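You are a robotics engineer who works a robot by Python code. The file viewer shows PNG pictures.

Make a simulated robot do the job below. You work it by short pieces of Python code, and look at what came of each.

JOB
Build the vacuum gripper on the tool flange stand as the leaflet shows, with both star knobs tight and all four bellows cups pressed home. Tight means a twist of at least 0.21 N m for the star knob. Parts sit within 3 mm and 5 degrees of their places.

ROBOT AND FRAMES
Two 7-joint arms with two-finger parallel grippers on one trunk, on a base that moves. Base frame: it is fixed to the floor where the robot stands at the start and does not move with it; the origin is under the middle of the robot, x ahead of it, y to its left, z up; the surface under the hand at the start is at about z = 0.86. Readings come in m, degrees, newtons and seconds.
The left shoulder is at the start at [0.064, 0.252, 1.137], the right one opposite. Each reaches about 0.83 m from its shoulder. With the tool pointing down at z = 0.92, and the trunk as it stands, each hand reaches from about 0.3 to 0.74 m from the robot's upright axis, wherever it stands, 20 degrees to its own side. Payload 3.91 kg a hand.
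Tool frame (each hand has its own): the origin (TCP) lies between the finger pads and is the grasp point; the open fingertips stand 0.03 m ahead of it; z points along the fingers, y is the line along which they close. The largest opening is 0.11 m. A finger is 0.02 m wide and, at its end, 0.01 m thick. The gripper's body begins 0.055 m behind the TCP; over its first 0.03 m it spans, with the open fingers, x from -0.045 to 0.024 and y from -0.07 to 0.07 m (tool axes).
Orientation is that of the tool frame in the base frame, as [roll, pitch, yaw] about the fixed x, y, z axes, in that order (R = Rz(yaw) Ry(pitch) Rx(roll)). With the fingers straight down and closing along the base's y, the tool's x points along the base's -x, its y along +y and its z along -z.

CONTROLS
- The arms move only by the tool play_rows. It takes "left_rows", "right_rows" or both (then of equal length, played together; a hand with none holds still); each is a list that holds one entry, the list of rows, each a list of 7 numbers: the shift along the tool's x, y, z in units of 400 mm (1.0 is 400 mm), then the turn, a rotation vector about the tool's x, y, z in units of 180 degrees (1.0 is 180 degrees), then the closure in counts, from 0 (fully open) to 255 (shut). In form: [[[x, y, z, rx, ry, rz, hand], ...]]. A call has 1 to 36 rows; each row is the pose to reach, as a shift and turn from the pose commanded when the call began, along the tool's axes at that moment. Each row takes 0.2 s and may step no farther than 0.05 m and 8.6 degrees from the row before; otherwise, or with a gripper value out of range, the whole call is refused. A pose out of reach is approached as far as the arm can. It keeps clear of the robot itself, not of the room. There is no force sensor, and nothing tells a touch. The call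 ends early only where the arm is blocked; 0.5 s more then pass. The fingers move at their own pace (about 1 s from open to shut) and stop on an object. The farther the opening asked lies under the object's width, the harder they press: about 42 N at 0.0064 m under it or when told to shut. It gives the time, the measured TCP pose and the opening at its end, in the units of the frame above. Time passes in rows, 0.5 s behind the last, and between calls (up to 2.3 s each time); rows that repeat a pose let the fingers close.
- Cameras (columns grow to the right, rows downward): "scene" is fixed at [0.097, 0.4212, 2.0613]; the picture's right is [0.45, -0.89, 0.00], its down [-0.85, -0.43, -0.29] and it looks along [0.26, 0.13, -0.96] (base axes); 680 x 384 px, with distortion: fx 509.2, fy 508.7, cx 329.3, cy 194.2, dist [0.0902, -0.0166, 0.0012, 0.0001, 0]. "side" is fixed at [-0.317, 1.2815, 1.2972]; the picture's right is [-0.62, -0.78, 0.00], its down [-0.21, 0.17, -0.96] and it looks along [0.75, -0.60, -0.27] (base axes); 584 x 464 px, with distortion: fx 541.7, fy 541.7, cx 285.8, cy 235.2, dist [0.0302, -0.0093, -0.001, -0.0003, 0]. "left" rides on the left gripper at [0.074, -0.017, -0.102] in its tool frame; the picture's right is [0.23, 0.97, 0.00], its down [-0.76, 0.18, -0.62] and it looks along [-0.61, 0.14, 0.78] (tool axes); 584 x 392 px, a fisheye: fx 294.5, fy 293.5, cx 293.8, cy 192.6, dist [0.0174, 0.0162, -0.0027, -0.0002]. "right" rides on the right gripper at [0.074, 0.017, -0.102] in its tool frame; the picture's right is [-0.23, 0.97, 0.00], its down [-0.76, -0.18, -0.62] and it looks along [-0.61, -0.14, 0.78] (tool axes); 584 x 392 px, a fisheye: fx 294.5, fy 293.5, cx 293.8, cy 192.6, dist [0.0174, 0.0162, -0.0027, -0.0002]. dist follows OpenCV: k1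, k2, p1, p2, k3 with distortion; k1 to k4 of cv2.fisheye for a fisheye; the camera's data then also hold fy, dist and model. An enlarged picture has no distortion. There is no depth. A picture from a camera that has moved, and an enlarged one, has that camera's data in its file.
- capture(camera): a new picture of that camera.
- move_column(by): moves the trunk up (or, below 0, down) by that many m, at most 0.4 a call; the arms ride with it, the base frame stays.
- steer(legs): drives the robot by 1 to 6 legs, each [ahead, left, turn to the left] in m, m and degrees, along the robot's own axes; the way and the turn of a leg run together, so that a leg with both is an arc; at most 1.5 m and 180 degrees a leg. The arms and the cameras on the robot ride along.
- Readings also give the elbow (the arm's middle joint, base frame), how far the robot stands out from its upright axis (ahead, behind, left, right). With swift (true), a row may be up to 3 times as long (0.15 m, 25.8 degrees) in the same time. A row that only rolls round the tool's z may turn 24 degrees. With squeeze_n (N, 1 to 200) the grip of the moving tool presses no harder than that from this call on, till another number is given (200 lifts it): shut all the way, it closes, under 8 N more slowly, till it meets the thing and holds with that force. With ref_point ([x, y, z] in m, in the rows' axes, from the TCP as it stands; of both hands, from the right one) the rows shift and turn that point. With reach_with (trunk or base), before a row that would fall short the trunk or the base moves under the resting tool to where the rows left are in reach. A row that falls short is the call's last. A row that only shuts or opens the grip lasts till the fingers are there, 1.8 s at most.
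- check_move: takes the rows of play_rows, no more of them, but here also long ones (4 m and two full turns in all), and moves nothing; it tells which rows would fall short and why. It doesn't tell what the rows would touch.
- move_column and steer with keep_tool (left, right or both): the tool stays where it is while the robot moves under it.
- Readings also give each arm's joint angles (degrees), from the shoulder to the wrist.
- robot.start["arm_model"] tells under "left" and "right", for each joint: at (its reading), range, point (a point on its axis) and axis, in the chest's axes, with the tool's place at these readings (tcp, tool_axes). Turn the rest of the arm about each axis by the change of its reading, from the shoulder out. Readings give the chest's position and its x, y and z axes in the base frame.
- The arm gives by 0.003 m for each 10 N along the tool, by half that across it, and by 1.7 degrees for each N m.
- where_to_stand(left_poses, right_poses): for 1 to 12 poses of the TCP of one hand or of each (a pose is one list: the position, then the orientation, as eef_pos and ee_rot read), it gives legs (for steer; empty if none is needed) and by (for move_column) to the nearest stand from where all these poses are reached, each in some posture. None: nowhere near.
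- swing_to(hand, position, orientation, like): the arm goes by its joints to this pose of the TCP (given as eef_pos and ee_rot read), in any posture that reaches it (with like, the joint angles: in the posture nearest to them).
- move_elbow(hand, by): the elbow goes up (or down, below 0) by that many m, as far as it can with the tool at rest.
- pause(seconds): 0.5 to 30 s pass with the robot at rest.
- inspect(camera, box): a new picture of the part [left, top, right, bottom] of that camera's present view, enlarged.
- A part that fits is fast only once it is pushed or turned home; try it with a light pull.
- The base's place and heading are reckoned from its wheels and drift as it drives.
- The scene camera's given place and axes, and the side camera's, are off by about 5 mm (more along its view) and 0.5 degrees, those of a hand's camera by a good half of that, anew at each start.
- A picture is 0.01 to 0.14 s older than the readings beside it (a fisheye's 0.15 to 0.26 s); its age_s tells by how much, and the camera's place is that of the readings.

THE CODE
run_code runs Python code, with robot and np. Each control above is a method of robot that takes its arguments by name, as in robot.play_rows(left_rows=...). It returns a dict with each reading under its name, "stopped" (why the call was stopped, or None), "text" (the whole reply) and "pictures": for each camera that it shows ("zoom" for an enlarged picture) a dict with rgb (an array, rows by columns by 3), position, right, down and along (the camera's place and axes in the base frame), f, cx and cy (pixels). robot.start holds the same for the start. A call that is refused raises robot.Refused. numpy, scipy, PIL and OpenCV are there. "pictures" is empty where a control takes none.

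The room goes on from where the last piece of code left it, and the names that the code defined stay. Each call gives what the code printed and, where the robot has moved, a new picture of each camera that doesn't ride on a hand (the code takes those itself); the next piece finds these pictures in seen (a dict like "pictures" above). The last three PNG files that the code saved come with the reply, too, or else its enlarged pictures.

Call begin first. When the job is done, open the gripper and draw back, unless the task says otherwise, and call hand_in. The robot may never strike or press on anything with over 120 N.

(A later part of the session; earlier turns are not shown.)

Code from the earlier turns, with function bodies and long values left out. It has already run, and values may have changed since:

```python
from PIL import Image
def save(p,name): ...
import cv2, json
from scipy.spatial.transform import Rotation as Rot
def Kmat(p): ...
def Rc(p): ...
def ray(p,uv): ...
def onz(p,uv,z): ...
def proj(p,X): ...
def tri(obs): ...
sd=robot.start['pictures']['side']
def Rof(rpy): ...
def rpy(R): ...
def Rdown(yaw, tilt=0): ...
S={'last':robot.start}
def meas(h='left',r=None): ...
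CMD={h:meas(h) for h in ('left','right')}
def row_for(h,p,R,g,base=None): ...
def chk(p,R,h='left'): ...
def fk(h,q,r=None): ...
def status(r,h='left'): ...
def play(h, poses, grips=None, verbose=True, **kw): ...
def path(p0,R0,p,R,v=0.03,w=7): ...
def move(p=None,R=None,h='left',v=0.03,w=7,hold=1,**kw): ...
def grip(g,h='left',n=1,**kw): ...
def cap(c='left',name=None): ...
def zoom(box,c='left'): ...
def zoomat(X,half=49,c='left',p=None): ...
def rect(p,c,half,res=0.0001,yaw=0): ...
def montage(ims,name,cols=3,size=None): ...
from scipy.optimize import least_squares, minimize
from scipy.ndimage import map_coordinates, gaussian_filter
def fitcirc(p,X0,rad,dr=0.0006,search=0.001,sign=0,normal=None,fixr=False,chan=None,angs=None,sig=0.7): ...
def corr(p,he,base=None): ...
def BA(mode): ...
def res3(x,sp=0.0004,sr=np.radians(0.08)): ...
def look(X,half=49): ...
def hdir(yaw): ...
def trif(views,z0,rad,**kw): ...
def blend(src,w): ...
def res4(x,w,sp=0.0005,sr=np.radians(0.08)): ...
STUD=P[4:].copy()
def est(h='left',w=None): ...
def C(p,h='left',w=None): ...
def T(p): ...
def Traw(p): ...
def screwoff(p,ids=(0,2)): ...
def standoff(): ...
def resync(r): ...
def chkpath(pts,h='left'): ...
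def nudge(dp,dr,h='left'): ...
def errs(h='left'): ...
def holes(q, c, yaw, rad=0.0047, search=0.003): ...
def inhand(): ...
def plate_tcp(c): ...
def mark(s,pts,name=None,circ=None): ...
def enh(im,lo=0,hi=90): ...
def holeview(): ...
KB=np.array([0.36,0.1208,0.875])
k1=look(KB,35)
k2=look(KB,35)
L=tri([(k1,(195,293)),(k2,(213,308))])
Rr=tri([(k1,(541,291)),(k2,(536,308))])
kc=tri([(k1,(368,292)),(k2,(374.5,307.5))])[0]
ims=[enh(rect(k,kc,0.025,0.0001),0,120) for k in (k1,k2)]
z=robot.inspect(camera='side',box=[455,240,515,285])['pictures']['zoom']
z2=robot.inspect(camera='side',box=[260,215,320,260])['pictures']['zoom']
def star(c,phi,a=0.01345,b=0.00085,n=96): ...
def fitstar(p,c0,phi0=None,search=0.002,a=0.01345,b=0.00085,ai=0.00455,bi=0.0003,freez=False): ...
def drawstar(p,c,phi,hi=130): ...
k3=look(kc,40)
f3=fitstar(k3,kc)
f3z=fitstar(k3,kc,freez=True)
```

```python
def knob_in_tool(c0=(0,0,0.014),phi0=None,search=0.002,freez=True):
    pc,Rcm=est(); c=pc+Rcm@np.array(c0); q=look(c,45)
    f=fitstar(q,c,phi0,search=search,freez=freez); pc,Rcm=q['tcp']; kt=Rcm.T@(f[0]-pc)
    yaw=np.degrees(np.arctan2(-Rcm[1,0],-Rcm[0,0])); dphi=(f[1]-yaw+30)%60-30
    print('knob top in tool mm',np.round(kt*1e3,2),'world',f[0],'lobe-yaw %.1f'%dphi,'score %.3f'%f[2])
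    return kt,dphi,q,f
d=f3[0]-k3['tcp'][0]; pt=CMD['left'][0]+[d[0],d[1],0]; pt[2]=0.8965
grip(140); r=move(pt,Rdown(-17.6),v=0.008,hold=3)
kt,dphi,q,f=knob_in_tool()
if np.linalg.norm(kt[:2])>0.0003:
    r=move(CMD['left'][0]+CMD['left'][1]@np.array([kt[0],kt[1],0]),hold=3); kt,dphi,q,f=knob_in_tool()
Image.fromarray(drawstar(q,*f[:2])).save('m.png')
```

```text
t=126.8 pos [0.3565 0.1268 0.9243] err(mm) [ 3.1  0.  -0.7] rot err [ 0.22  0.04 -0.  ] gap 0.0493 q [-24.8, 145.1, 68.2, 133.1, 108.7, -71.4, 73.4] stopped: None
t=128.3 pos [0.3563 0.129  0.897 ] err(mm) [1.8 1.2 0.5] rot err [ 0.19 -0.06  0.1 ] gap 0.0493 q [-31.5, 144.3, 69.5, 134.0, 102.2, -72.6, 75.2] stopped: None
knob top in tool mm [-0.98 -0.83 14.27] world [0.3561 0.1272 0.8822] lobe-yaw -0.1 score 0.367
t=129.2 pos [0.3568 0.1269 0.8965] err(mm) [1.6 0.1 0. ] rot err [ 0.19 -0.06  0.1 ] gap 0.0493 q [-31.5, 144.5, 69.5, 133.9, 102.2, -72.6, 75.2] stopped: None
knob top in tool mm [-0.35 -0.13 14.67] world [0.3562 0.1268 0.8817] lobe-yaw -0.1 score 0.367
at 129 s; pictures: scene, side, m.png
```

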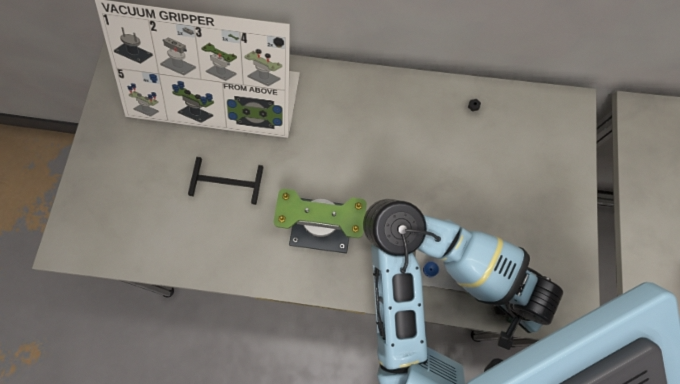

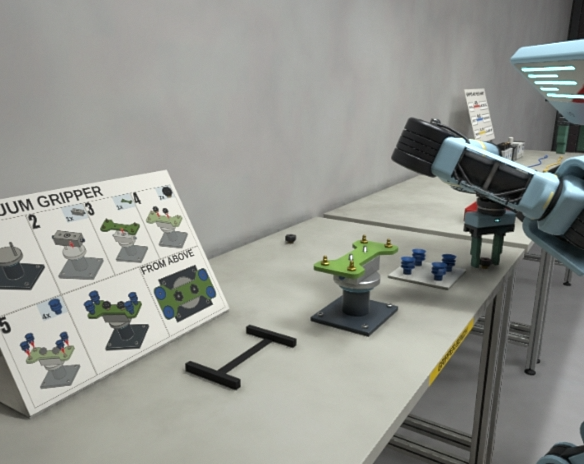

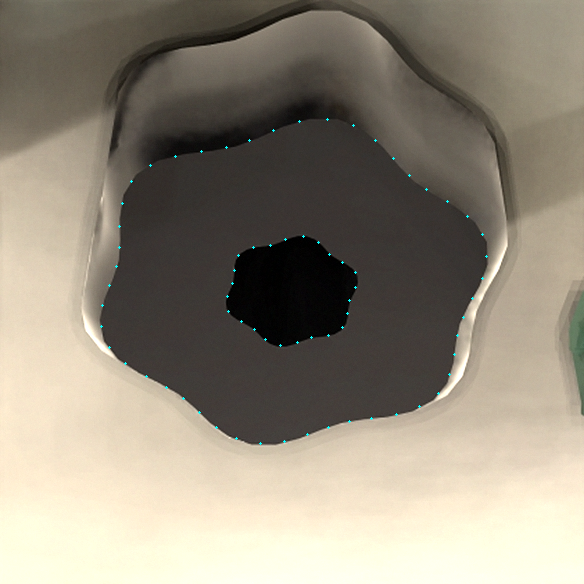

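```python
grip(255,n=3,squeeze_n=30)
move(CMD['left'][0]+[0,0,0.03],v=0.01)
kt,dphi,q,f=knob_in_tool(); KT=kt.copy()
move([0.37,0.16,1.03],hold=0); move([0.40,0.36,1.07],Rdown(10),hold=0)
r=move([STUD[0][0],STUD[0][1],1.07],Rdown(60),hold=1)
r=move(None,Rdown(150),hold=2); print(r['text']); print(errs())
```

```text
t=130.8 pos [0.3567 0.1269 0.8964] err(mm) [ 1.5  0.1 -0.1] rot err [ 0.19 -0.06  0.1 ] gap 0.031 q [-31.5, 144.5, 69.5, 133.9, 102.2, -72.6, 75.2] stopped: None
t=131.8 pos [0.3563 0.1267 0.9264] err(mm) [ 1.1 -0.1 -0.1] rot err [ 0.19 -0.06  0.1 ] gap 0.031 q [-27.9, 143.9, 71.9, 133.0, 107.7, -74.6, 73.2] stopped: None
knob top in tool mm [-0.31 -0.08 14.28] world [0.3561 0.1266 0.9121] lobe-yaw -0.2 score 0.355
t=133.1 pos [0.3702 0.1585 1.0284] err(mm) [ 0.2 -1.5 -1.6] rot err [ 0.19 -0.06  0.1 ] gap 0.031 q [-19.0, 137.3, 79.6, 125.4, 122.0, -87.8, 61.9] stopped: None
t=135.0 pos [0.4006 0.3591 1.0715] err(mm) [ 0.6 -0.9  1.5] rot err [-0.3  -0.05  0.1 ] gap 0.031 q [-10.3, 110.8, 72.6, 114.6, 116.5, -107.3, 57.2] stopped: None
t=137.5 pos [0.3422 0.6075 1.0691] err(mm) [ 1.8  0.5 -0.9] rot err [-0.  -0.  -0.2] gap 0.031 q [62.2, 109.4, -13.0, 92.4, 108.3, -106.7, 57.8] stopped: None
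t=140.6 pos [0.3422 0.6068 1.0703] err(mm) [ 1.8 -0.2  0.3] rot err [0.1  0.17 0.2 ] gap 0.031 q [50.8, 127.0, -21.8, 92.6, 124.6, -89.1, 139.5] stopped: None
time: 140.6
left_eef_pos: [0.3422, 0.6068, 1.0703]
left_ee_rot: [-180.0, 0.2, -29.8]
left_finger_gap: 0.031
left_joint angles: [50.8, 127.0, -21.8, 92.6, 124.6, -89.1, 139.5]
left_elbow: [0.0444, 0.524, 1.2496]
right_eef_pos: [0.3618, -0.2477, 1.1394]
right_ee_rot: [-180.0, -0.2, 179.9]
right_finger_gap: 0.1101
right_joint angles: [154.4, 53.1, -75.5, 115.2, -52.2, 115.3, -106.5]
right_elbow: [0.2625, -0.4973, 1.1795]
left joints allow a turn about the tool's z of: [320.0, -50.0]
trunk travel left (down, up): [-0.32, 0.194]
robot x, y, heading: [0.0005, -0.0008, -0.1]
stands out: [0.438, 0.312, 0.667, 0.572]
chest position: [0.0605, -0.0005, 1.0674]
chest axes: [[0.8434, 0.0, -0.5373], [0.0, 1.0, 0.0], [0.5373, 0.0, 0.8434]]
(array([ 1.1, -0.4, -0.2]), array([0.16, 0.12, 0.24]))
at 141 s; pictures: scene, side, 268_zoom.png
```

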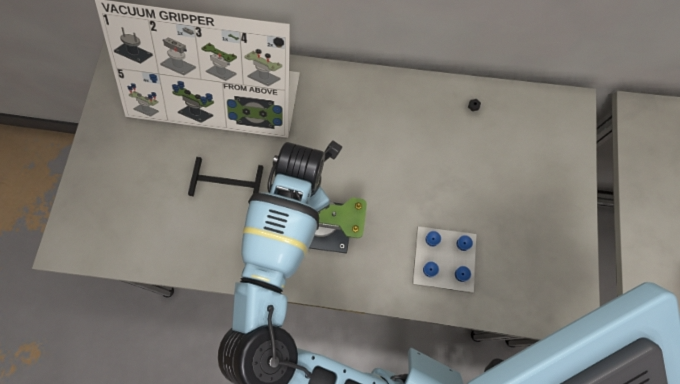

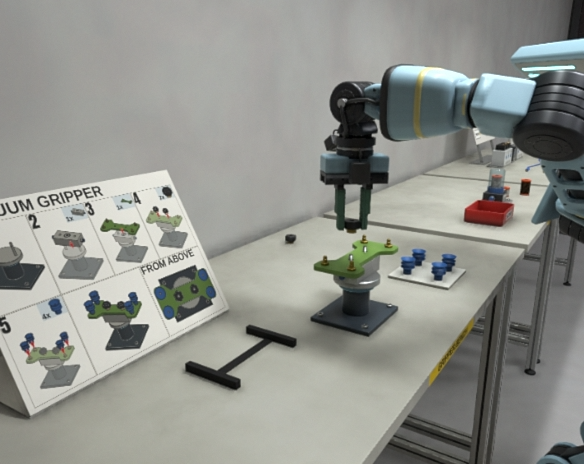

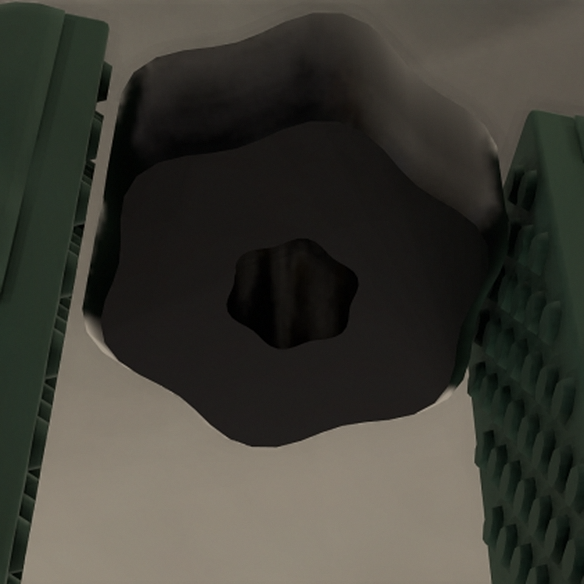

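```python
r=move([STUD[0][0]-0.001,STUD[0][1],1.068],Rdown(168),hold=3); print(errs())
p=C(cap()); save(p,'l.png')
ims=[]
for i in (0,1):
    s=look(STUD[i],30); c=fitcirc(s,STUD[i],0.0029,0.0003,0.002,fixr=True); print(i,(c[0]-STUD[i])*1e3,c[2]); ims.append(mark(s,STUD[i:i+1],circ=[(c[0],c[1])]))
montage(ims,'m.png',2)
```

```text
t=141.9 pos [0.3403 0.6073 1.0686] err(mm) [0.9 0.3 0.6] rot err [ 0.39 -0.08 -0.  ] gap 0.031 q [49.6, 129.7, -24.1, 93.3, 127.2, -85.9, 155.6] stopped: None
(array([ 0.6, -0.1, -0.5]), array([ 0.37, -0.12,  0.04]))
0 [-0.5404 -0.5326  0.    ] 4.163723108868872
1 [-0.577  -0.5537  0.    ] 12.145304945596623
at 142 s; pictures: scene, side, l.png, m.png
```

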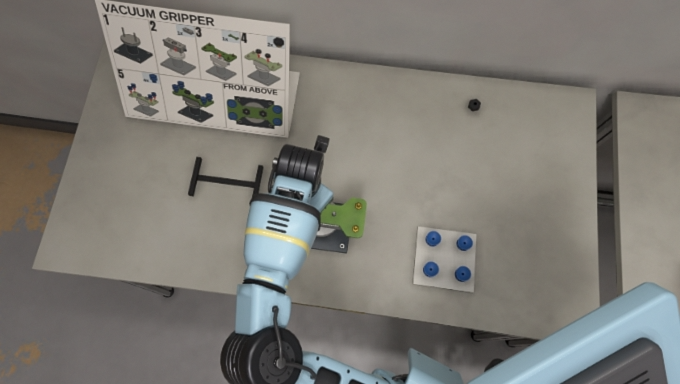

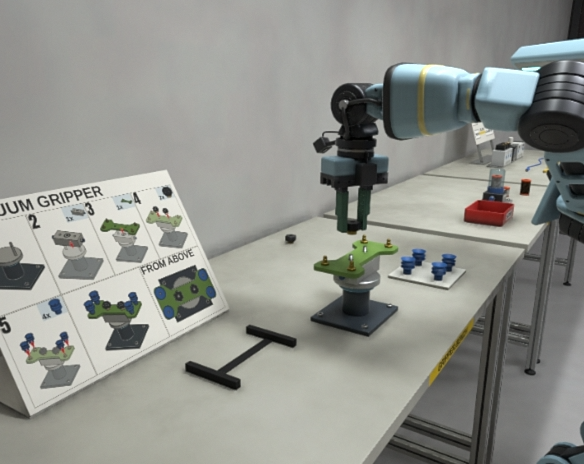

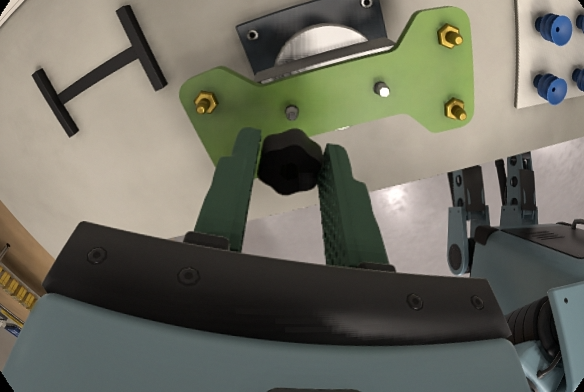

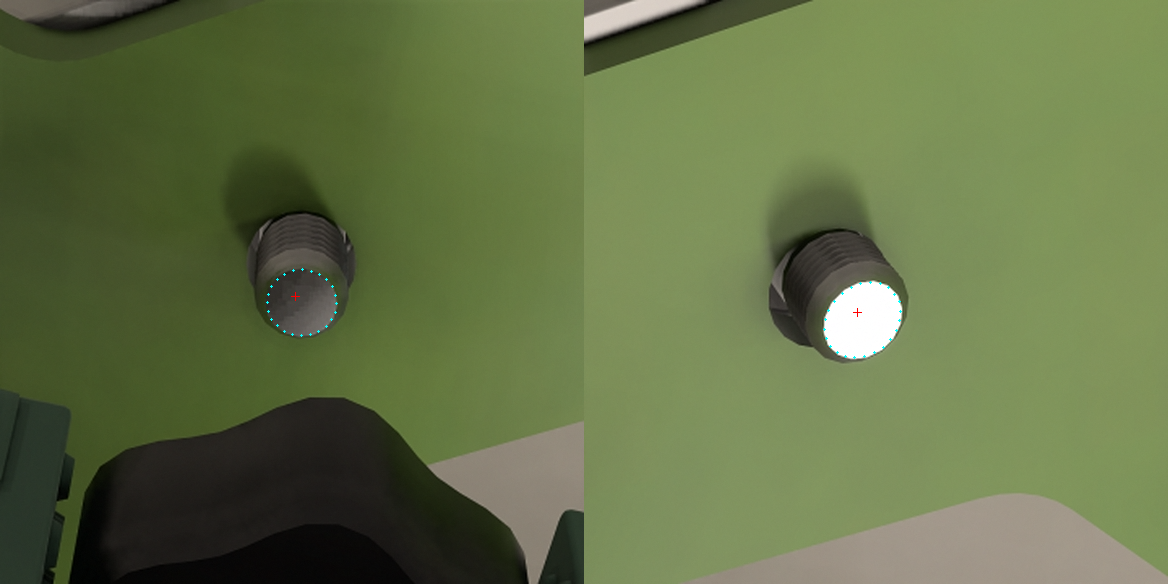

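```python
def knob_off(i,ref=None):
    j=1-i; s=look(STUD[j],30); c=fitcirc(s,STUD[j],0.0029,0.0003,0.002,fixr=True); d=c[0]-STUD[j]
    pc,Rcm=s['tcp']; kb=pc+Rcm@(KT+[0,0,0.022]); e=kb-(STUD[i]+d)
    print('ref off',np.round(d*1e3,2),'score %.1f'%c[2],'knob bottom - stud tip mm',np.round(e*1e3,2)); return e,mark(s,STUD[j:j+1],circ=[(c[0],c[1])])
r=move([STUD[0][0]-0.0012,STUD[0][1]-0.0006,1.0315],v=0.008,hold=3); print(errs())
e,im=knob_off(0)
if np.linalg.norm(e[:2])>0.0003:
    r=move(CMD['left'][0]-[e[0],e[1],0],hold=3); e,im=knob_off(0)
def sidez(X,half=22):
    uv=proj(sd,X)[0]; return robot.inspect(camera='side',box=[int(uv[0]-half*1.26),int(uv[1]-half),int(uv[0]+half*1.26),int(uv[1]+half)])['pictures']['zoom']
z=sidez(STUD[0]+[0,0,0.004],30)
montage([im,z['rgb']],'m.png',2)
```

```text
t=143.6 pos [0.3398 0.6075 1.0327] err(mm) [0.6 1.1 1.2] rot err [ 0.39 -0.08 -0.  ] gap 0.031 q [50.6, 127.7, -27.8, 97.0, 124.8, -81.4, 157.1] stopped: None
(array([ 0.4,  0.4, -0.2]), array([ 0.32, -0.11, -0.03]))
ref off [-0.47 -0.82  0.  ] score 11.6 knob bottom - stud tip mm [-0.72  0.71  3.23]
t=144.5 pos [0.3411 0.6054 1.032 ] err(mm) [ 1.1 -0.3  0.5] rot err [ 0.39 -0.08 -0.  ] gap 0.031 q [50.5, 127.7, -27.7, 97.1, 124.8, -81.3, 157.3] stopped: None
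ref off [-0.03 -1.12  0.  ] score 11.5 knob bottom - stud tip mm [-0.31 -0.11  2.93]
at 145 s; pictures: scene, side, m.png
```

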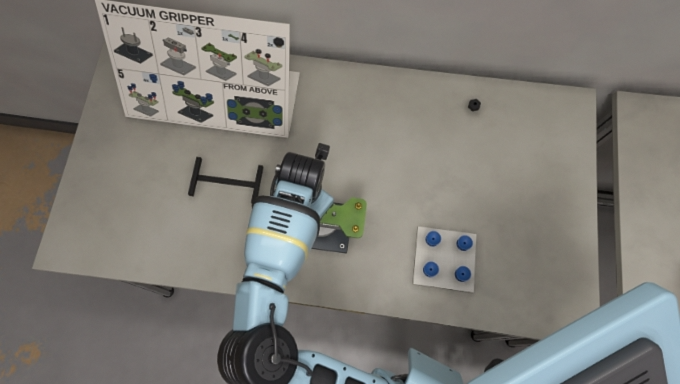

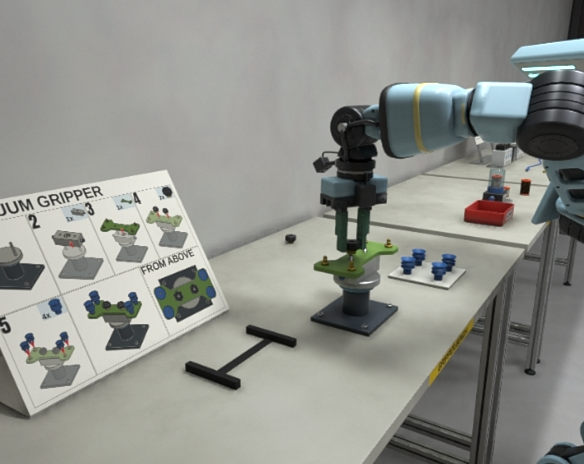

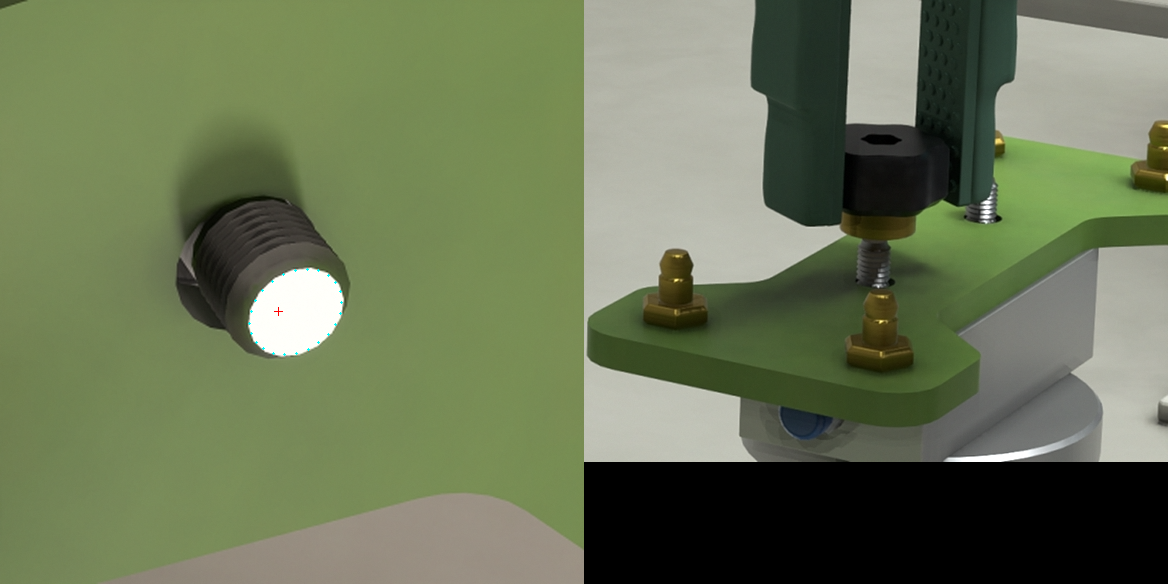

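```python
def gray(p): return p['rgb'].astype(np.float32).mean(2)
def track(a,b,box):
    x0,y0,x1,y1=box; t=gray(a)[y0:y1,x0:x1]; m=cv2.matchTemplate(gray(b),t,cv2.TM_CCOEFF_NORMED); _,v,_,(x,y)=cv2.minMaxLoc(m)
    dx=dy=0
    if 0<x<m.shape[1]-1: dx=0.5*(m[y,x-1]-m[y,x+1])/(m[y,x-1]-2*m[y,x]+m[y,x+1])
    if 0<y<m.shape[0]-1: dy=0.5*(m[y-1,x]-m[y+1,x])/(m[y-1,x]-2*m[y,x]+m[y+1,x])
    return np.array([x+dx-x0,y+dy-y0]),v
z0=z; sc_px=-(proj(z0,STUD[0]+[0,0,0.001])-proj(z0,STUD[0]))[0][1]; print('px/mm',sc_px)
base=CMD['left'][0]+[0.00035,0.00025,0]; ims=[]
for dz in (2,3.5,5,6.5):
    r=move(base-[0,0,dz*1e-3],hold=2,v=0.001); z=sidez(STUD[0]+[0,0,0.004],30); ims.append(z['rgb'])
    d,v=track(z0,z,(265,115,340,200)); d2,v2=track(z0,z,(160,60,250,120)); print(dz,'knob moved',np.round(d/sc_px,2),'finger',np.round(d2/sc_px,2),errs())
    if dz-d[1]/sc_px>1.3: break
montage(ims,'m.png',2)
```

```text
px/mm 4.037658306547854
t=145.6 pos [0.34   0.6055 1.0298] err(mm) [-0.3 -0.4  0.3] rot err [ 0.39 -0.08 -0.  ] gap 0.031 q [50.4, 127.6, -27.7, 97.1, 124.6, -81.1, 157.4] stopped: None
2 knob moved [-0.57  1.78] finger [-0.55  1.83] (array([ 0.1, -0.2, -0.3]), array([ 0.39, -0.15,  0.02]))
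t=146.5 pos [0.3414 0.6058 1.0284] err(mm) [ 1.1 -0.1  0.4] rot err [ 0.39 -0.08 -0.  ] gap 0.031 q [50.4, 127.5, -27.8, 97.2, 124.6, -81.0, 157.4] stopped: None
3.5 knob moved [-0.73  2.87] finger [-0.7  2.9] (array([ 0.8, -0.3, -0.2]), array([ 0.33, -0.13, -0.01]))
t=147.4 pos [0.341  0.6075 1.026 ] err(mm) [ 0.7  1.6 -0.5] rot err [ 0.39 -0.08 -0.  ] gap 0.031 q [50.4, 127.4, -28.0, 97.4, 124.4, -80.7, 157.5] stopped: None
5 knob moved [-1.02  5.14] finger [-0.96  5.22] (array([ 0.6,  0.7, -1. ]), array([ 0.37, -0.13, -0.01]))
t=148.3 pos [0.3414 0.607  1.025 ] err(mm) [ 1.1  1.1 -0. ] rot err [ 0.39 -0.08 -0.  ] gap 0.031 q [50.4, 127.3, -28.1, 97.5, 124.3, -80.5, 157.6] stopped: None
6.5 knob moved [-1.05  6.29] finger [-0.92  6.39] (array([ 1. ,  0.4, -0.6]), array([ 0.37, -0.15,  0.  ]))
at 148 s; pictures: scene, side, m.png
```

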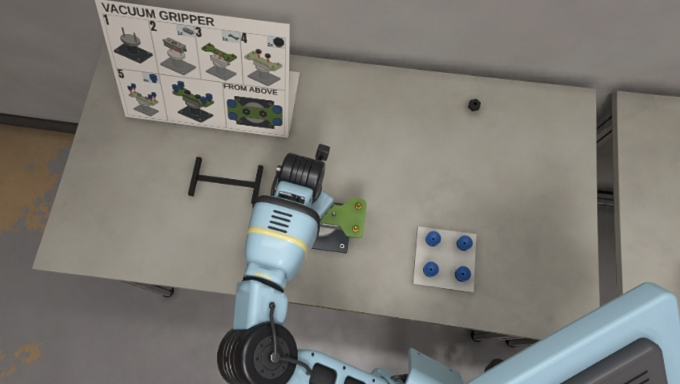

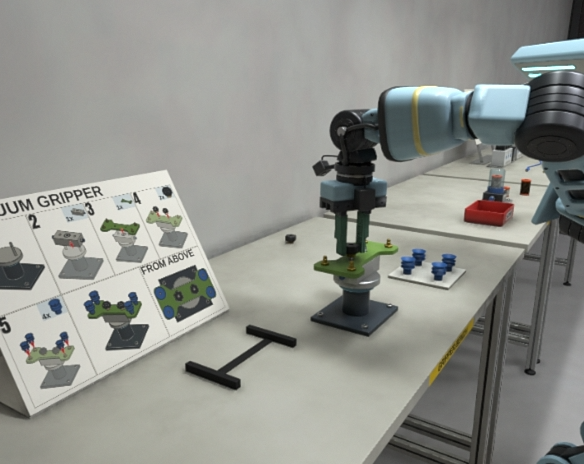

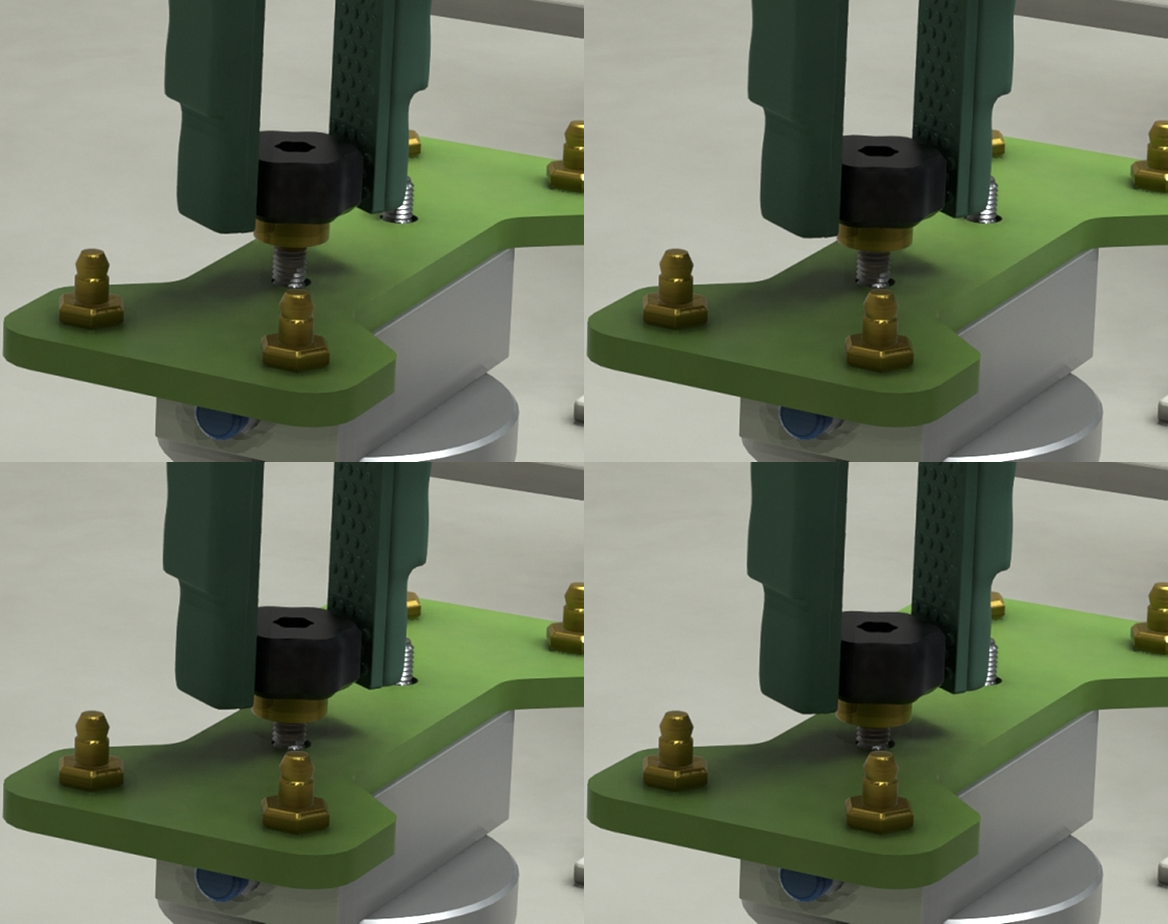

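```python
ims=[]
for dz in (8,9.5,11,12.5):
    r=move(base-[0,0,dz*1e-3],hold=2,v=0.001); z=sidez(STUD[0]+[0,0,0.004],30); ims.append(z['rgb'])
    d,v=track(z0,z,(265,115,340,200)); d2,v2=track(z0,z,(160,60,250,120)); print(dz,'knob moved',np.round(d/sc_px,2),'finger',np.round(d2/sc_px,2),errs())
    if dz-d[1]/sc_px>1.1: break
montage(ims,'m.png',2)
```

```text
t=149.3 pos [0.3407 0.6069 1.0239] err(mm) [0.4 1.  0.4] rot err [ 0.41  0.01 -0.  ] gap 0.031 q [50.4, 127.3, -28.2, 97.7, 124.2, -80.4, 157.7] stopped: None
8 knob moved [-1.06  8.01] finger [-0.93  7.97] (array([ 0.4,  0.3, -0.3]), array([ 0.39, -0.06, -0.01]))
t=150.2 pos [0.3407 0.6069 1.0239] err(mm) [0.4 1.  1.9] rot err [ 0.41  0.01 -0.  ] gap 0.031 q [50.4, 127.3, -28.2, 97.7, 124.2, -80.4, 157.7] stopped: None
9.5 knob moved [-1.04  8.02] finger [-0.89  7.92] (array([0.4, 0.2, 1.2]), array([ 0.4 , -0.06, -0.01]))
at 150 s; pictures: scene, side, m.png
```

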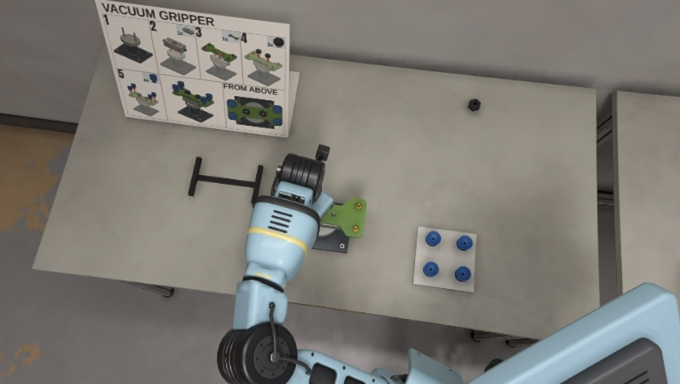

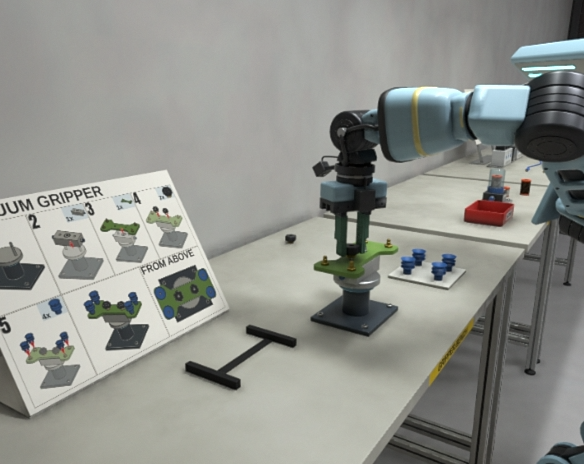

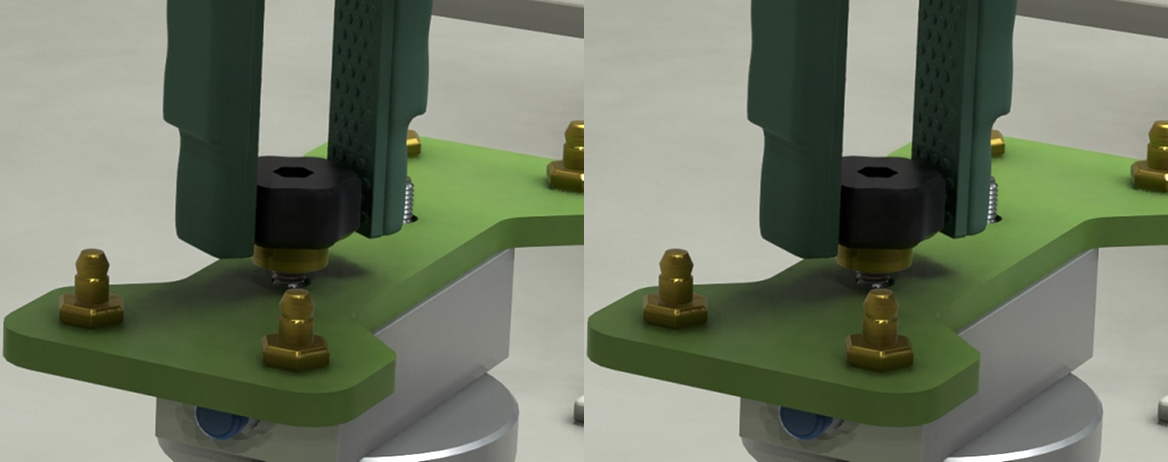

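```python
YAW={'v':168.0}
def twist(deg,dz=0,w=8,hold=1,verbose=False):
    # deg>0: clockwise seen from above (about the tool's +z); dz: downward feed
    nseg=int(np.ceil(abs(deg)/150-1e-9))
    for s in range(nseg):
        p0,R0=CMD['left']; a=deg/nseg; n=int(np.ceil(abs(a)/w-1e-9))
        ps=[(p0-np.array([0,0,dz/nseg*k/n]),R0@Rot.from_euler('z',a*k/n,degrees=True).as_matrix()) for k in range(1,n+1)]
        if s==nseg-1: ps+=[ps[-1]]*hold
        r=play('left',ps,verbose=verbose); YAW['v']-=a
        if r['stopped']: break
    return r
ims=[]
for k in range(3):
    r=twist(100,0.00035); print('yaw',YAW['v'],'cmd z',CMD['left'][0][2],errs(),r['left_joint angles'],r['left_finger_gap'])
    kt,dphi,q,f=knob_in_tool(KT,search=0.0009)
    z=sidez(STUD[0]+[0,0,0.004],30); ims.append(z['rgb'])
montage(ims,'m.png',3)
```

```text
yaw 68.0 cmd z 1.02165 (array([ 0.3, -0.5,  1.3]), array([ 0.17, -0.14,  0.15])) [62.9, 114.5, -25.6, 97.6, 111.7, -93.8, 64.8] 0.031
knob top in tool mm [-0.29 -0.05 14.13] world [0.3407 0.6059 1.0083] lobe-yaw -0.8 score 0.305
yaw -32.0 cmd z 1.0212999999999999 (array([0.1, 0.6, 1.4]), array([-0.25, -0.08,  0.13])) [72.4, 107.4, -27.1, 97.2, 105.5, -102.0, -32.8] 0.031
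knob top in tool mm [-0.3  -0.09 14.11] world [0.3406 0.606  1.008 ] lobe-yaw -0.5 score 0.325
yaw -132.0 cmd z 1.0209499999999998 (array([0.9, 0.5, 1. ]), array([ 0.29, -0.26, -0.09])) [74.4, 106.7, -28.2, 97.7, 104.3, -102.5, -132.5] 0.031
knob top in tool mm [-0.25 -0.04 14.22] world [0.3407 0.6061 1.0073] lobe-yaw -0.1 score 0.363
at 159 s; pictures: scene, side, m.png
```

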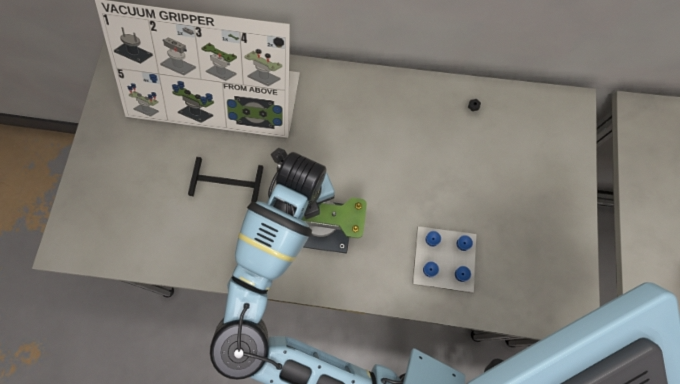

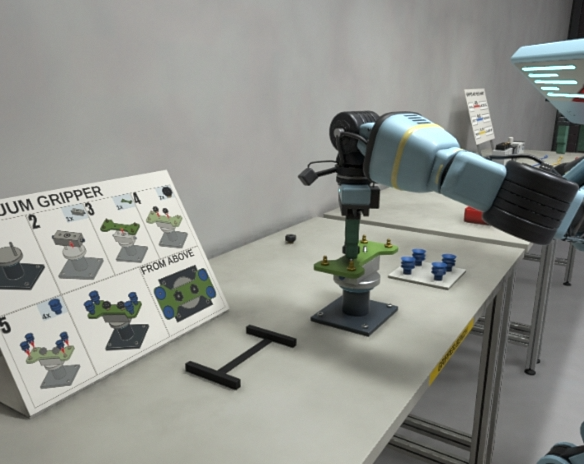

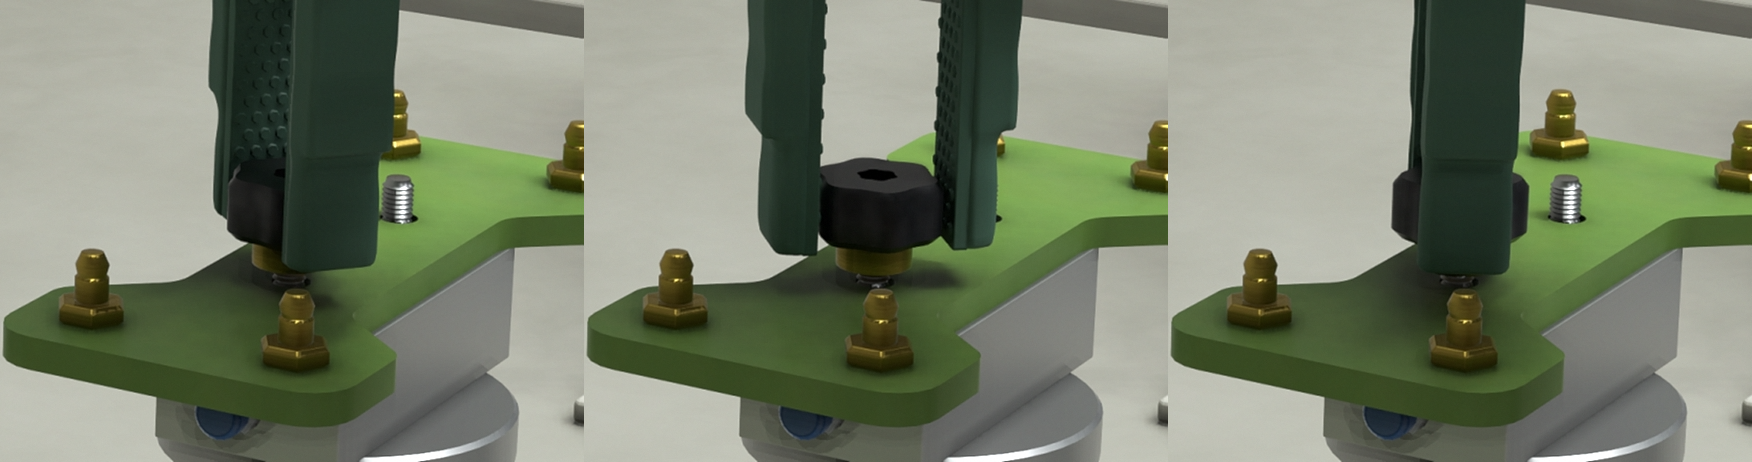

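```python
def regrip(back=300,sq=18,look_=True):
    p,R=CMD['left']; move(p+[0,0,0.001],hold=0,verbose=False)
    grip(150,n=1,verbose=False)
    twist(-back,0,w=20,hold=2)
    kt,dphi,q,f=knob_in_tool(KT,search=0.0015)
    d=CMD['left'][1]@(kt-np.array([0,0,KT[2]]))
    if np.linalg.norm(d)>0.0005:
        move(CMD['left'][0]+d,hold=2,verbose=False); kt,dphi,q,f=knob_in_tool(KT,search=0.0015)
    grip(255,n=2,squeeze_n=sq,verbose=False)
    move(CMD['left'][0]-[0,0,0.0007],hold=1,verbose=False)
    return f
def stroke(segs=(150,150)):
    for a in segs:
        r=twist(a,0.00125*a/360,hold=2); e=errs(); print('yaw',round(YAW['v'],1),'cmd z %.4f'%CMD['left'][0][2],e,'q7',r['left_joint angles'][6],'gap',r['left_finger_gap'],r['stopped'])
        kt,dphi,q,f=knob_in_tool(KT,search=0.0009)
        if abs(dphi)>3 or r['stopped']: return True
    return False
ims=[]
for k in range(2):
    regrip(); z=sidez(STUD[0]+[0,0,0.004],30); ims.append(z['rgb'])
    if stroke(): print('slip'); break
montage(ims,'m.png',2)
```

```text
knob top in tool mm [-0.44 -0.32 13.22] world [0.3406 0.6068 1.0082] lobe-yaw -0.2 score 0.324
knob top in tool mm [-0.11 -0.32 14.27] world [0.3406 0.6067 1.0085] lobe-yaw -0.2 score 0.321
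yaw 18.0 cmd z 1.0218 (array([1.2, 0.4, 0.3]), array([ 0.12, -0.07,  0.09])) q7 15.1 gap 0.0311 None
knob top in tool mm [ 0.28 -0.06 14.65] world [0.3404 0.6064 1.0073] lobe-yaw -0.1 score 0.308
yaw -132.0 cmd z 1.0213 (array([ 0.7, -0.6,  0.1]), array([-0.06,  0.1 ,  0.18])) q7 -132.4 gap 0.0311 None
knob top in tool mm [ 0.37 -0.02 14.54] world [0.3406 0.6062 1.0068] lobe-yaw -0.1 score 0.360
knob top in tool mm [ 0.08 -0.58 15.04] world [0.3408 0.6066 1.0072] lobe-yaw 0.1 score 0.317
knob top in tool mm [-0.28  0.88 13.72] world [0.34   0.6063 1.0073] lobe-yaw 0.4 score 0.332
yaw 18.0 cmd z 1.0203 (array([ 0.2, -1.1, -0.2]), array([-0.01,  0.03,  0.04])) q7 15.0 gap 0.0311 None
knob top in tool mm [-0.19 -0.1  13.59] world [0.3405 0.6062 1.0066] lobe-yaw -0.0 score 0.312
yaw -132.0 cmd z 1.0198 (array([ 0.5, -0.1,  0.1]), array([0.05, 0.04, 0.04])) q7 -132.4 gap 0.0311 None
knob top in tool mm [-0.13 -0.06 13.59] world [0.3403 0.6067 1.0063] lobe-yaw 0.1 score 0.357
at 193 s; pictures: scene, side, m.png
```

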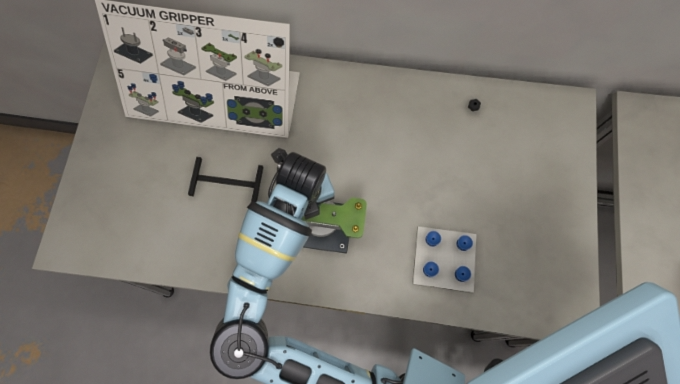

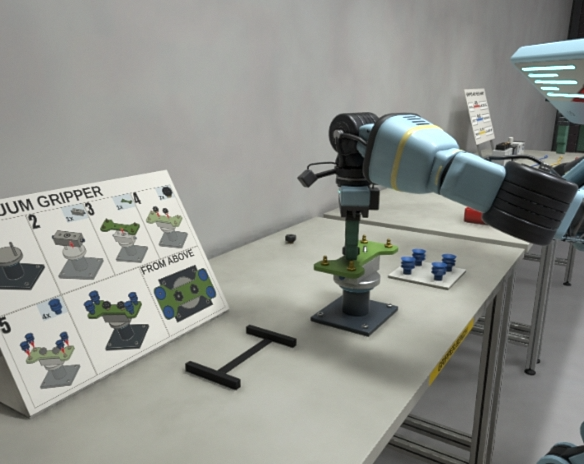

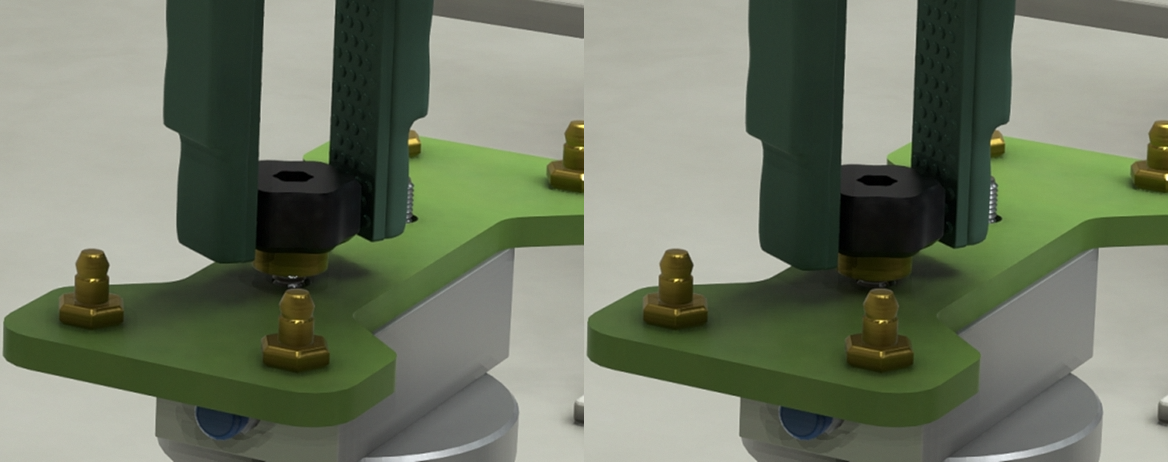

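```python
LOG=[]
def stroke(segs=(50,)*6,lim=1.5):
    for a in segs:
        r=twist(a,0.00125*a/360,hold=2); e=errs(); print('yaw',round(YAW['v'],1),'cmd z %.4f'%CMD['left'][0][2],e,'gap',r['left_finger_gap'],r['stopped'],end=' | ')
        kt,dphi,q,f=knob_in_tool(KT,search=0.0009); S['q']=(q,f)
        if abs(dphi)>lim or r['stopped'] or e[1][2]>0.5: return True
    return False
ims=[]
for k in range(3):
    regrip(); z=sidez(STUD[0]+[0,0,0.004],30); ims.append(z['rgb'])
    if stroke(): print('slip'); break
z=sidez(STUD[0]+[0,0,0.004],30); ims.append(z['rgb'])
montage(ims,'m.png',2)
```

```text
knob top in tool mm [-0.32 -0.16 14.97] world [0.3395 0.6067 1.006 ] lobe-yaw 0.1 score 0.322
knob top in tool mm [-0.19 -0.05 13.83] world [0.3401 0.6071 1.006 ] lobe-yaw -0.1 score 0.326
yaw 118.0 cmd z 1.0192 (array([ 0.4, -0.4,  0.1]), array([ 0.1 ,  0.03, -0.17])) gap 0.0316 None | knob top in tool mm [-0.31 -0.02 14.03] world [0.34   0.6072 1.0053] lobe-yaw -0.1 score 0.318
yaw 68.0 cmd z 1.0190 (array([ 0.2, -0.3,  0.4]), array([ 0.07, -0.1 ,  0.04])) gap 0.0316 None | knob top in tool mm [-0.19 -0.03 13.83] world [0.3401 0.6071 1.0055] lobe-yaw -0.5 score 0.306
yaw 18.0 cmd z 1.0189 (array([-0.1, -0.4,  0.4]), array([ 0.03, -0.1 , -0.06])) gap 0.0316 None | knob top in tool mm [-0.11 -0.1  13.7 ] world [0.34   0.6068 1.0054] lobe-yaw 0.1 score 0.312
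yaw -32.0 cmd z 1.0187 (array([-0.2,  0. ,  0.3]), array([-0.08, -0.03,  0.26])) gap 0.0316 None | knob top in tool mm [-0.18 -0.07 13.8 ] world [0.3399 0.6069 1.0051] lobe-yaw -0.1 score 0.322
yaw -82.0 cmd z 1.0185 (array([-0. ,  0.1,  0.3]), array([-0.09,  0.  , -0.09])) gap 0.0316 None | knob top in tool mm [-0.21 -0.03 13.89] world [0.3398 0.6069 1.0048] lobe-yaw 0.0 score 0.316
yaw -132.0 cmd z 1.0183 (array([0.2, 0.4, 0.6]), array([-0.02,  0.1 ,  0.06])) gap 0.0316 None | knob top in tool mm [-0.15 -0.03 13.78] world [0.3399 0.6072 1.0049] lobe-yaw 0.0 score 0.357
knob top in tool mm [ 0.82  0.8  13.64] world [0.3407 0.6061 1.0057] lobe-yaw -0.1 score 0.329
knob top in tool mm [-0.37 -0.42 13.95] world [0.3405 0.6068 1.0053] lobe-yaw 0.1 score 0.323
yaw 118.0 cmd z 1.0191 (array([ 0.4,  0.5, -0.4]), array([0.12, 0.06, 0.12])) gap 0.0311 None | knob top in tool mm [-0.34 -0.03 13.97] world [0.3406 0.6067 1.0049] lobe-yaw -0.0 score 0.321
yaw 68.0 cmd z 1.0189 (array([-0.4, -0.6, -0. ]), array([ 0.2 , -0.08, -0.08])) gap 0.0311 None | knob top in tool mm [-0.26 -0.02 13.87] world [0.3404 0.606  1.0051] lobe-yaw -0.6 score 0.308
yaw 18.0 cmd z 1.0188 (array([-0.7, -0.2,  0. ]), array([ 0.01, -0.11,  0.05])) gap 0.0311 None | knob top in tool mm [-0.32 -0.07 13.92] world [0.3404 0.606  1.0049] lobe-yaw 0.3 score 0.310
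yaw -32.0 cmd z 1.0186 (array([-1. ,  0.6, -0. ]), array([-0.01,  0.13,  0.24])) gap 0.0311 None | knob top in tool mm [-0.21 -0.09 13.82] world [0.34   0.6063 1.0048] lobe-yaw -0.2 score 0.324
yaw -82.0 cmd z 1.0184 (array([-0.4,  0.4, -0.2]), array([0.3 , 0.1 , 0.31])) gap 0.0311 None | knob top in tool mm [-0.23 -0.05 14.01] world [0.3403 0.6062 1.0043] lobe-yaw 0.6 score 0.312
yaw -132.0 cmd z 1.0183 (array([-1. ,  0.8, -0. ]), array([ 0.35, -0.05,  0.2 ])) gap 0.0272 None | knob top in tool mm [ 0.33 -0.05 13.97] world [0.3401 0.607  1.0043] lobe-yaw -29.7 score 0.341
slip
at 232 s; pictures: scene, side, m.png
```

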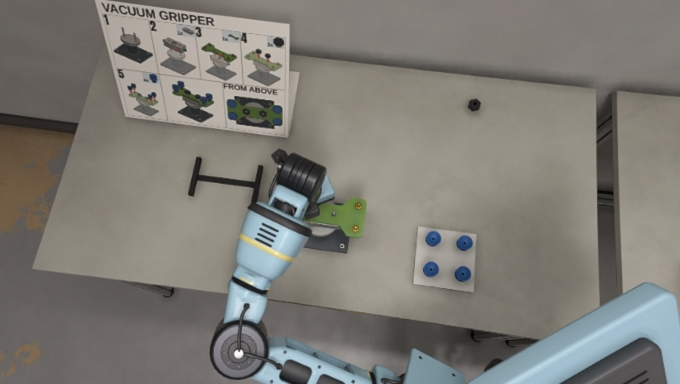

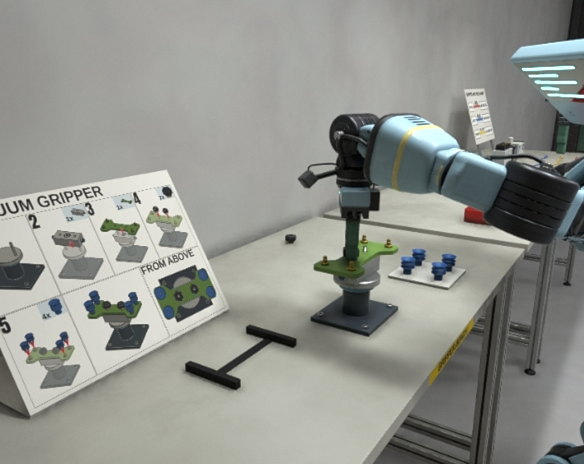

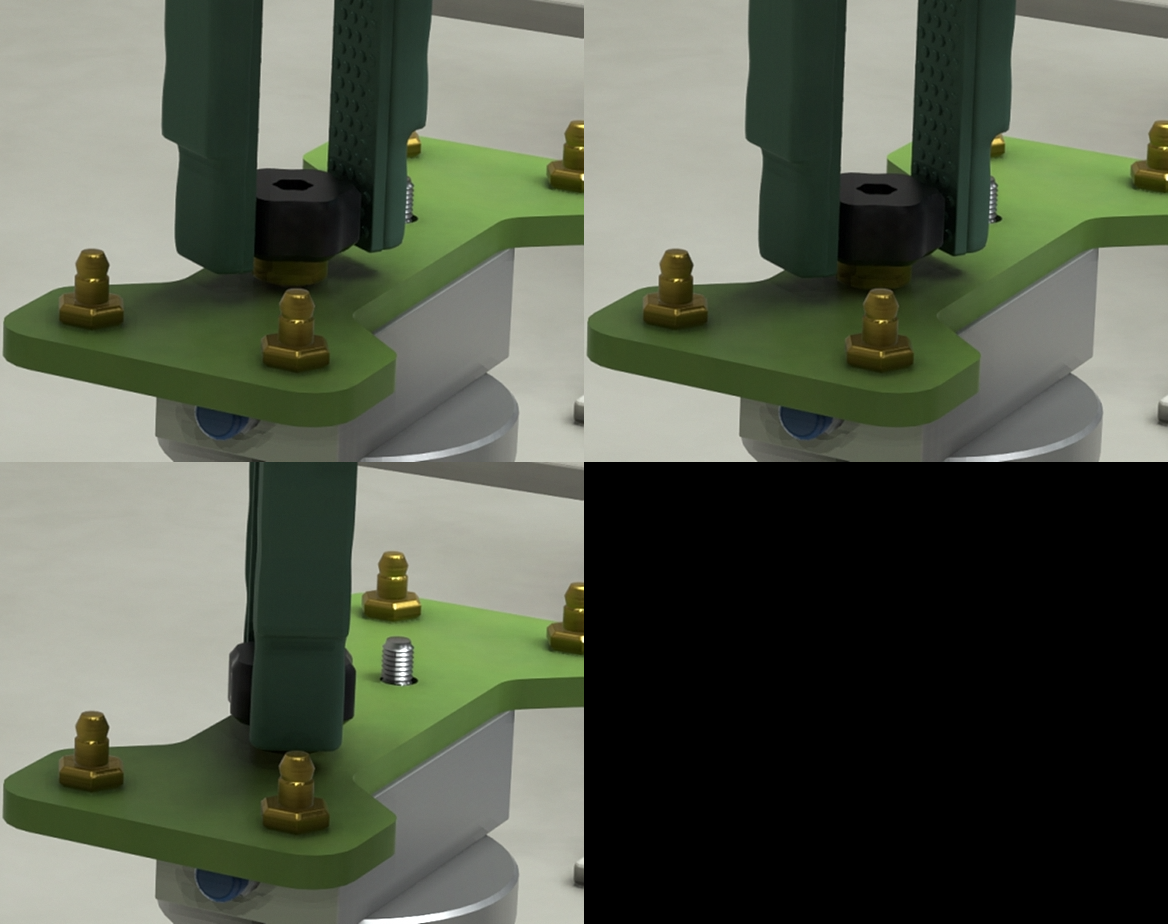

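```python
grip(255,n=1,squeeze_n=30,verbose=False)
def tighten(step=2,nmax=12,goal=1.0):
    for k in range(nmax):
        r=twist(step,0,hold=2); e=errs(); print('yaw',round(YAW['v'],1),e,'q7',r['left_joint angles'][6],'gap',r['left_finger_gap'],r['stopped'],end=' | ')
        kt,dphi,q,f=knob_in_tool(KT,search=0.0009); S['q']=(q,f); print('    knob world phase %.2f'%f[1])
        if e[1][2]>goal or r['stopped']: break
print(errs()); kt,dphi,q,f=knob_in_tool(KT,search=0.0009); print(f[1])
tighten(2,6,0.9)
```

```text
(array([-0.8,  0.7,  0.1]), array([ 0.31, -0.12,  0.1 ]))
knob top in tool mm [ 0.25 -0.02 14.09] world [0.3402 0.6068 1.0042] lobe-yaw -29.8 score 0.342
18.304225490652847
yaw -134.0 (array([-0.9,  0.7, -0.1]), array([ 0.28, -0.05,  0.19])) q7 -134.2 gap 0.027 None | knob top in tool mm [ 0.23 -0.03 14.1 ] world [0.3401 0.6068 1.0041] lobe-yaw -29.5 score 0.341
    knob world phase 16.59
yaw -136.0 (array([-0.9,  0.6, -0.5]), array([ 0.16, -0.  ,  0.27])) q7 -136.1 gap 0.027 None | knob top in tool mm [ 0.45 -0.13 13.72] world [0.3402 0.6069 1.0043] lobe-yaw -29.6 score 0.341
    knob world phase 14.59
yaw -138.0 (array([-1. ,  0.8, -0. ]), array([ 0.24, -0.09,  0.38])) q7 -138.0 gap 0.027 None | knob top in tool mm [ 0.33 -0.03 13.99] world [0.3401 0.6069 1.0043] lobe-yaw -29.6 score 0.345
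    knob world phase 12.61
yaw -140.0 (array([-1. ,  0.7, -0.2]), array([ 0.23, -0.08,  0.45])) q7 -139.9 gap 0.027 None | knob top in tool mm [ 0.43 -0.1  13.8 ] world [0.3402 0.6069 1.0043] lobe-yaw -29.6 score 0.344
    knob world phase 10.69
yaw -142.0 (array([-0.9,  0.6, -0. ]), array([ 0.2 , -0.1 ,  0.28])) q7 -142.0 gap 0.027 None | knob top in tool mm [ 0.35 -0.04 13.96] world [0.3402 0.6068 1.0043] lobe-yaw -29.9 score 0.348
    knob world phase 8.23
yaw -144.0 (array([-1. ,  0.9, -0.1]), array([ 0.31, -0.11,  0.45])) q7 -143.9 gap 0.027 None | knob top in tool mm [ 0.4  -0.11 13.82] world [0.3402 0.607  1.0044] lobe-yaw -29.6 score 0.346
    knob world phase 6.63
at 236 s; pictures: scene, side, 429_zoom.png, 432_zoom.png, 435_zoom.png
```

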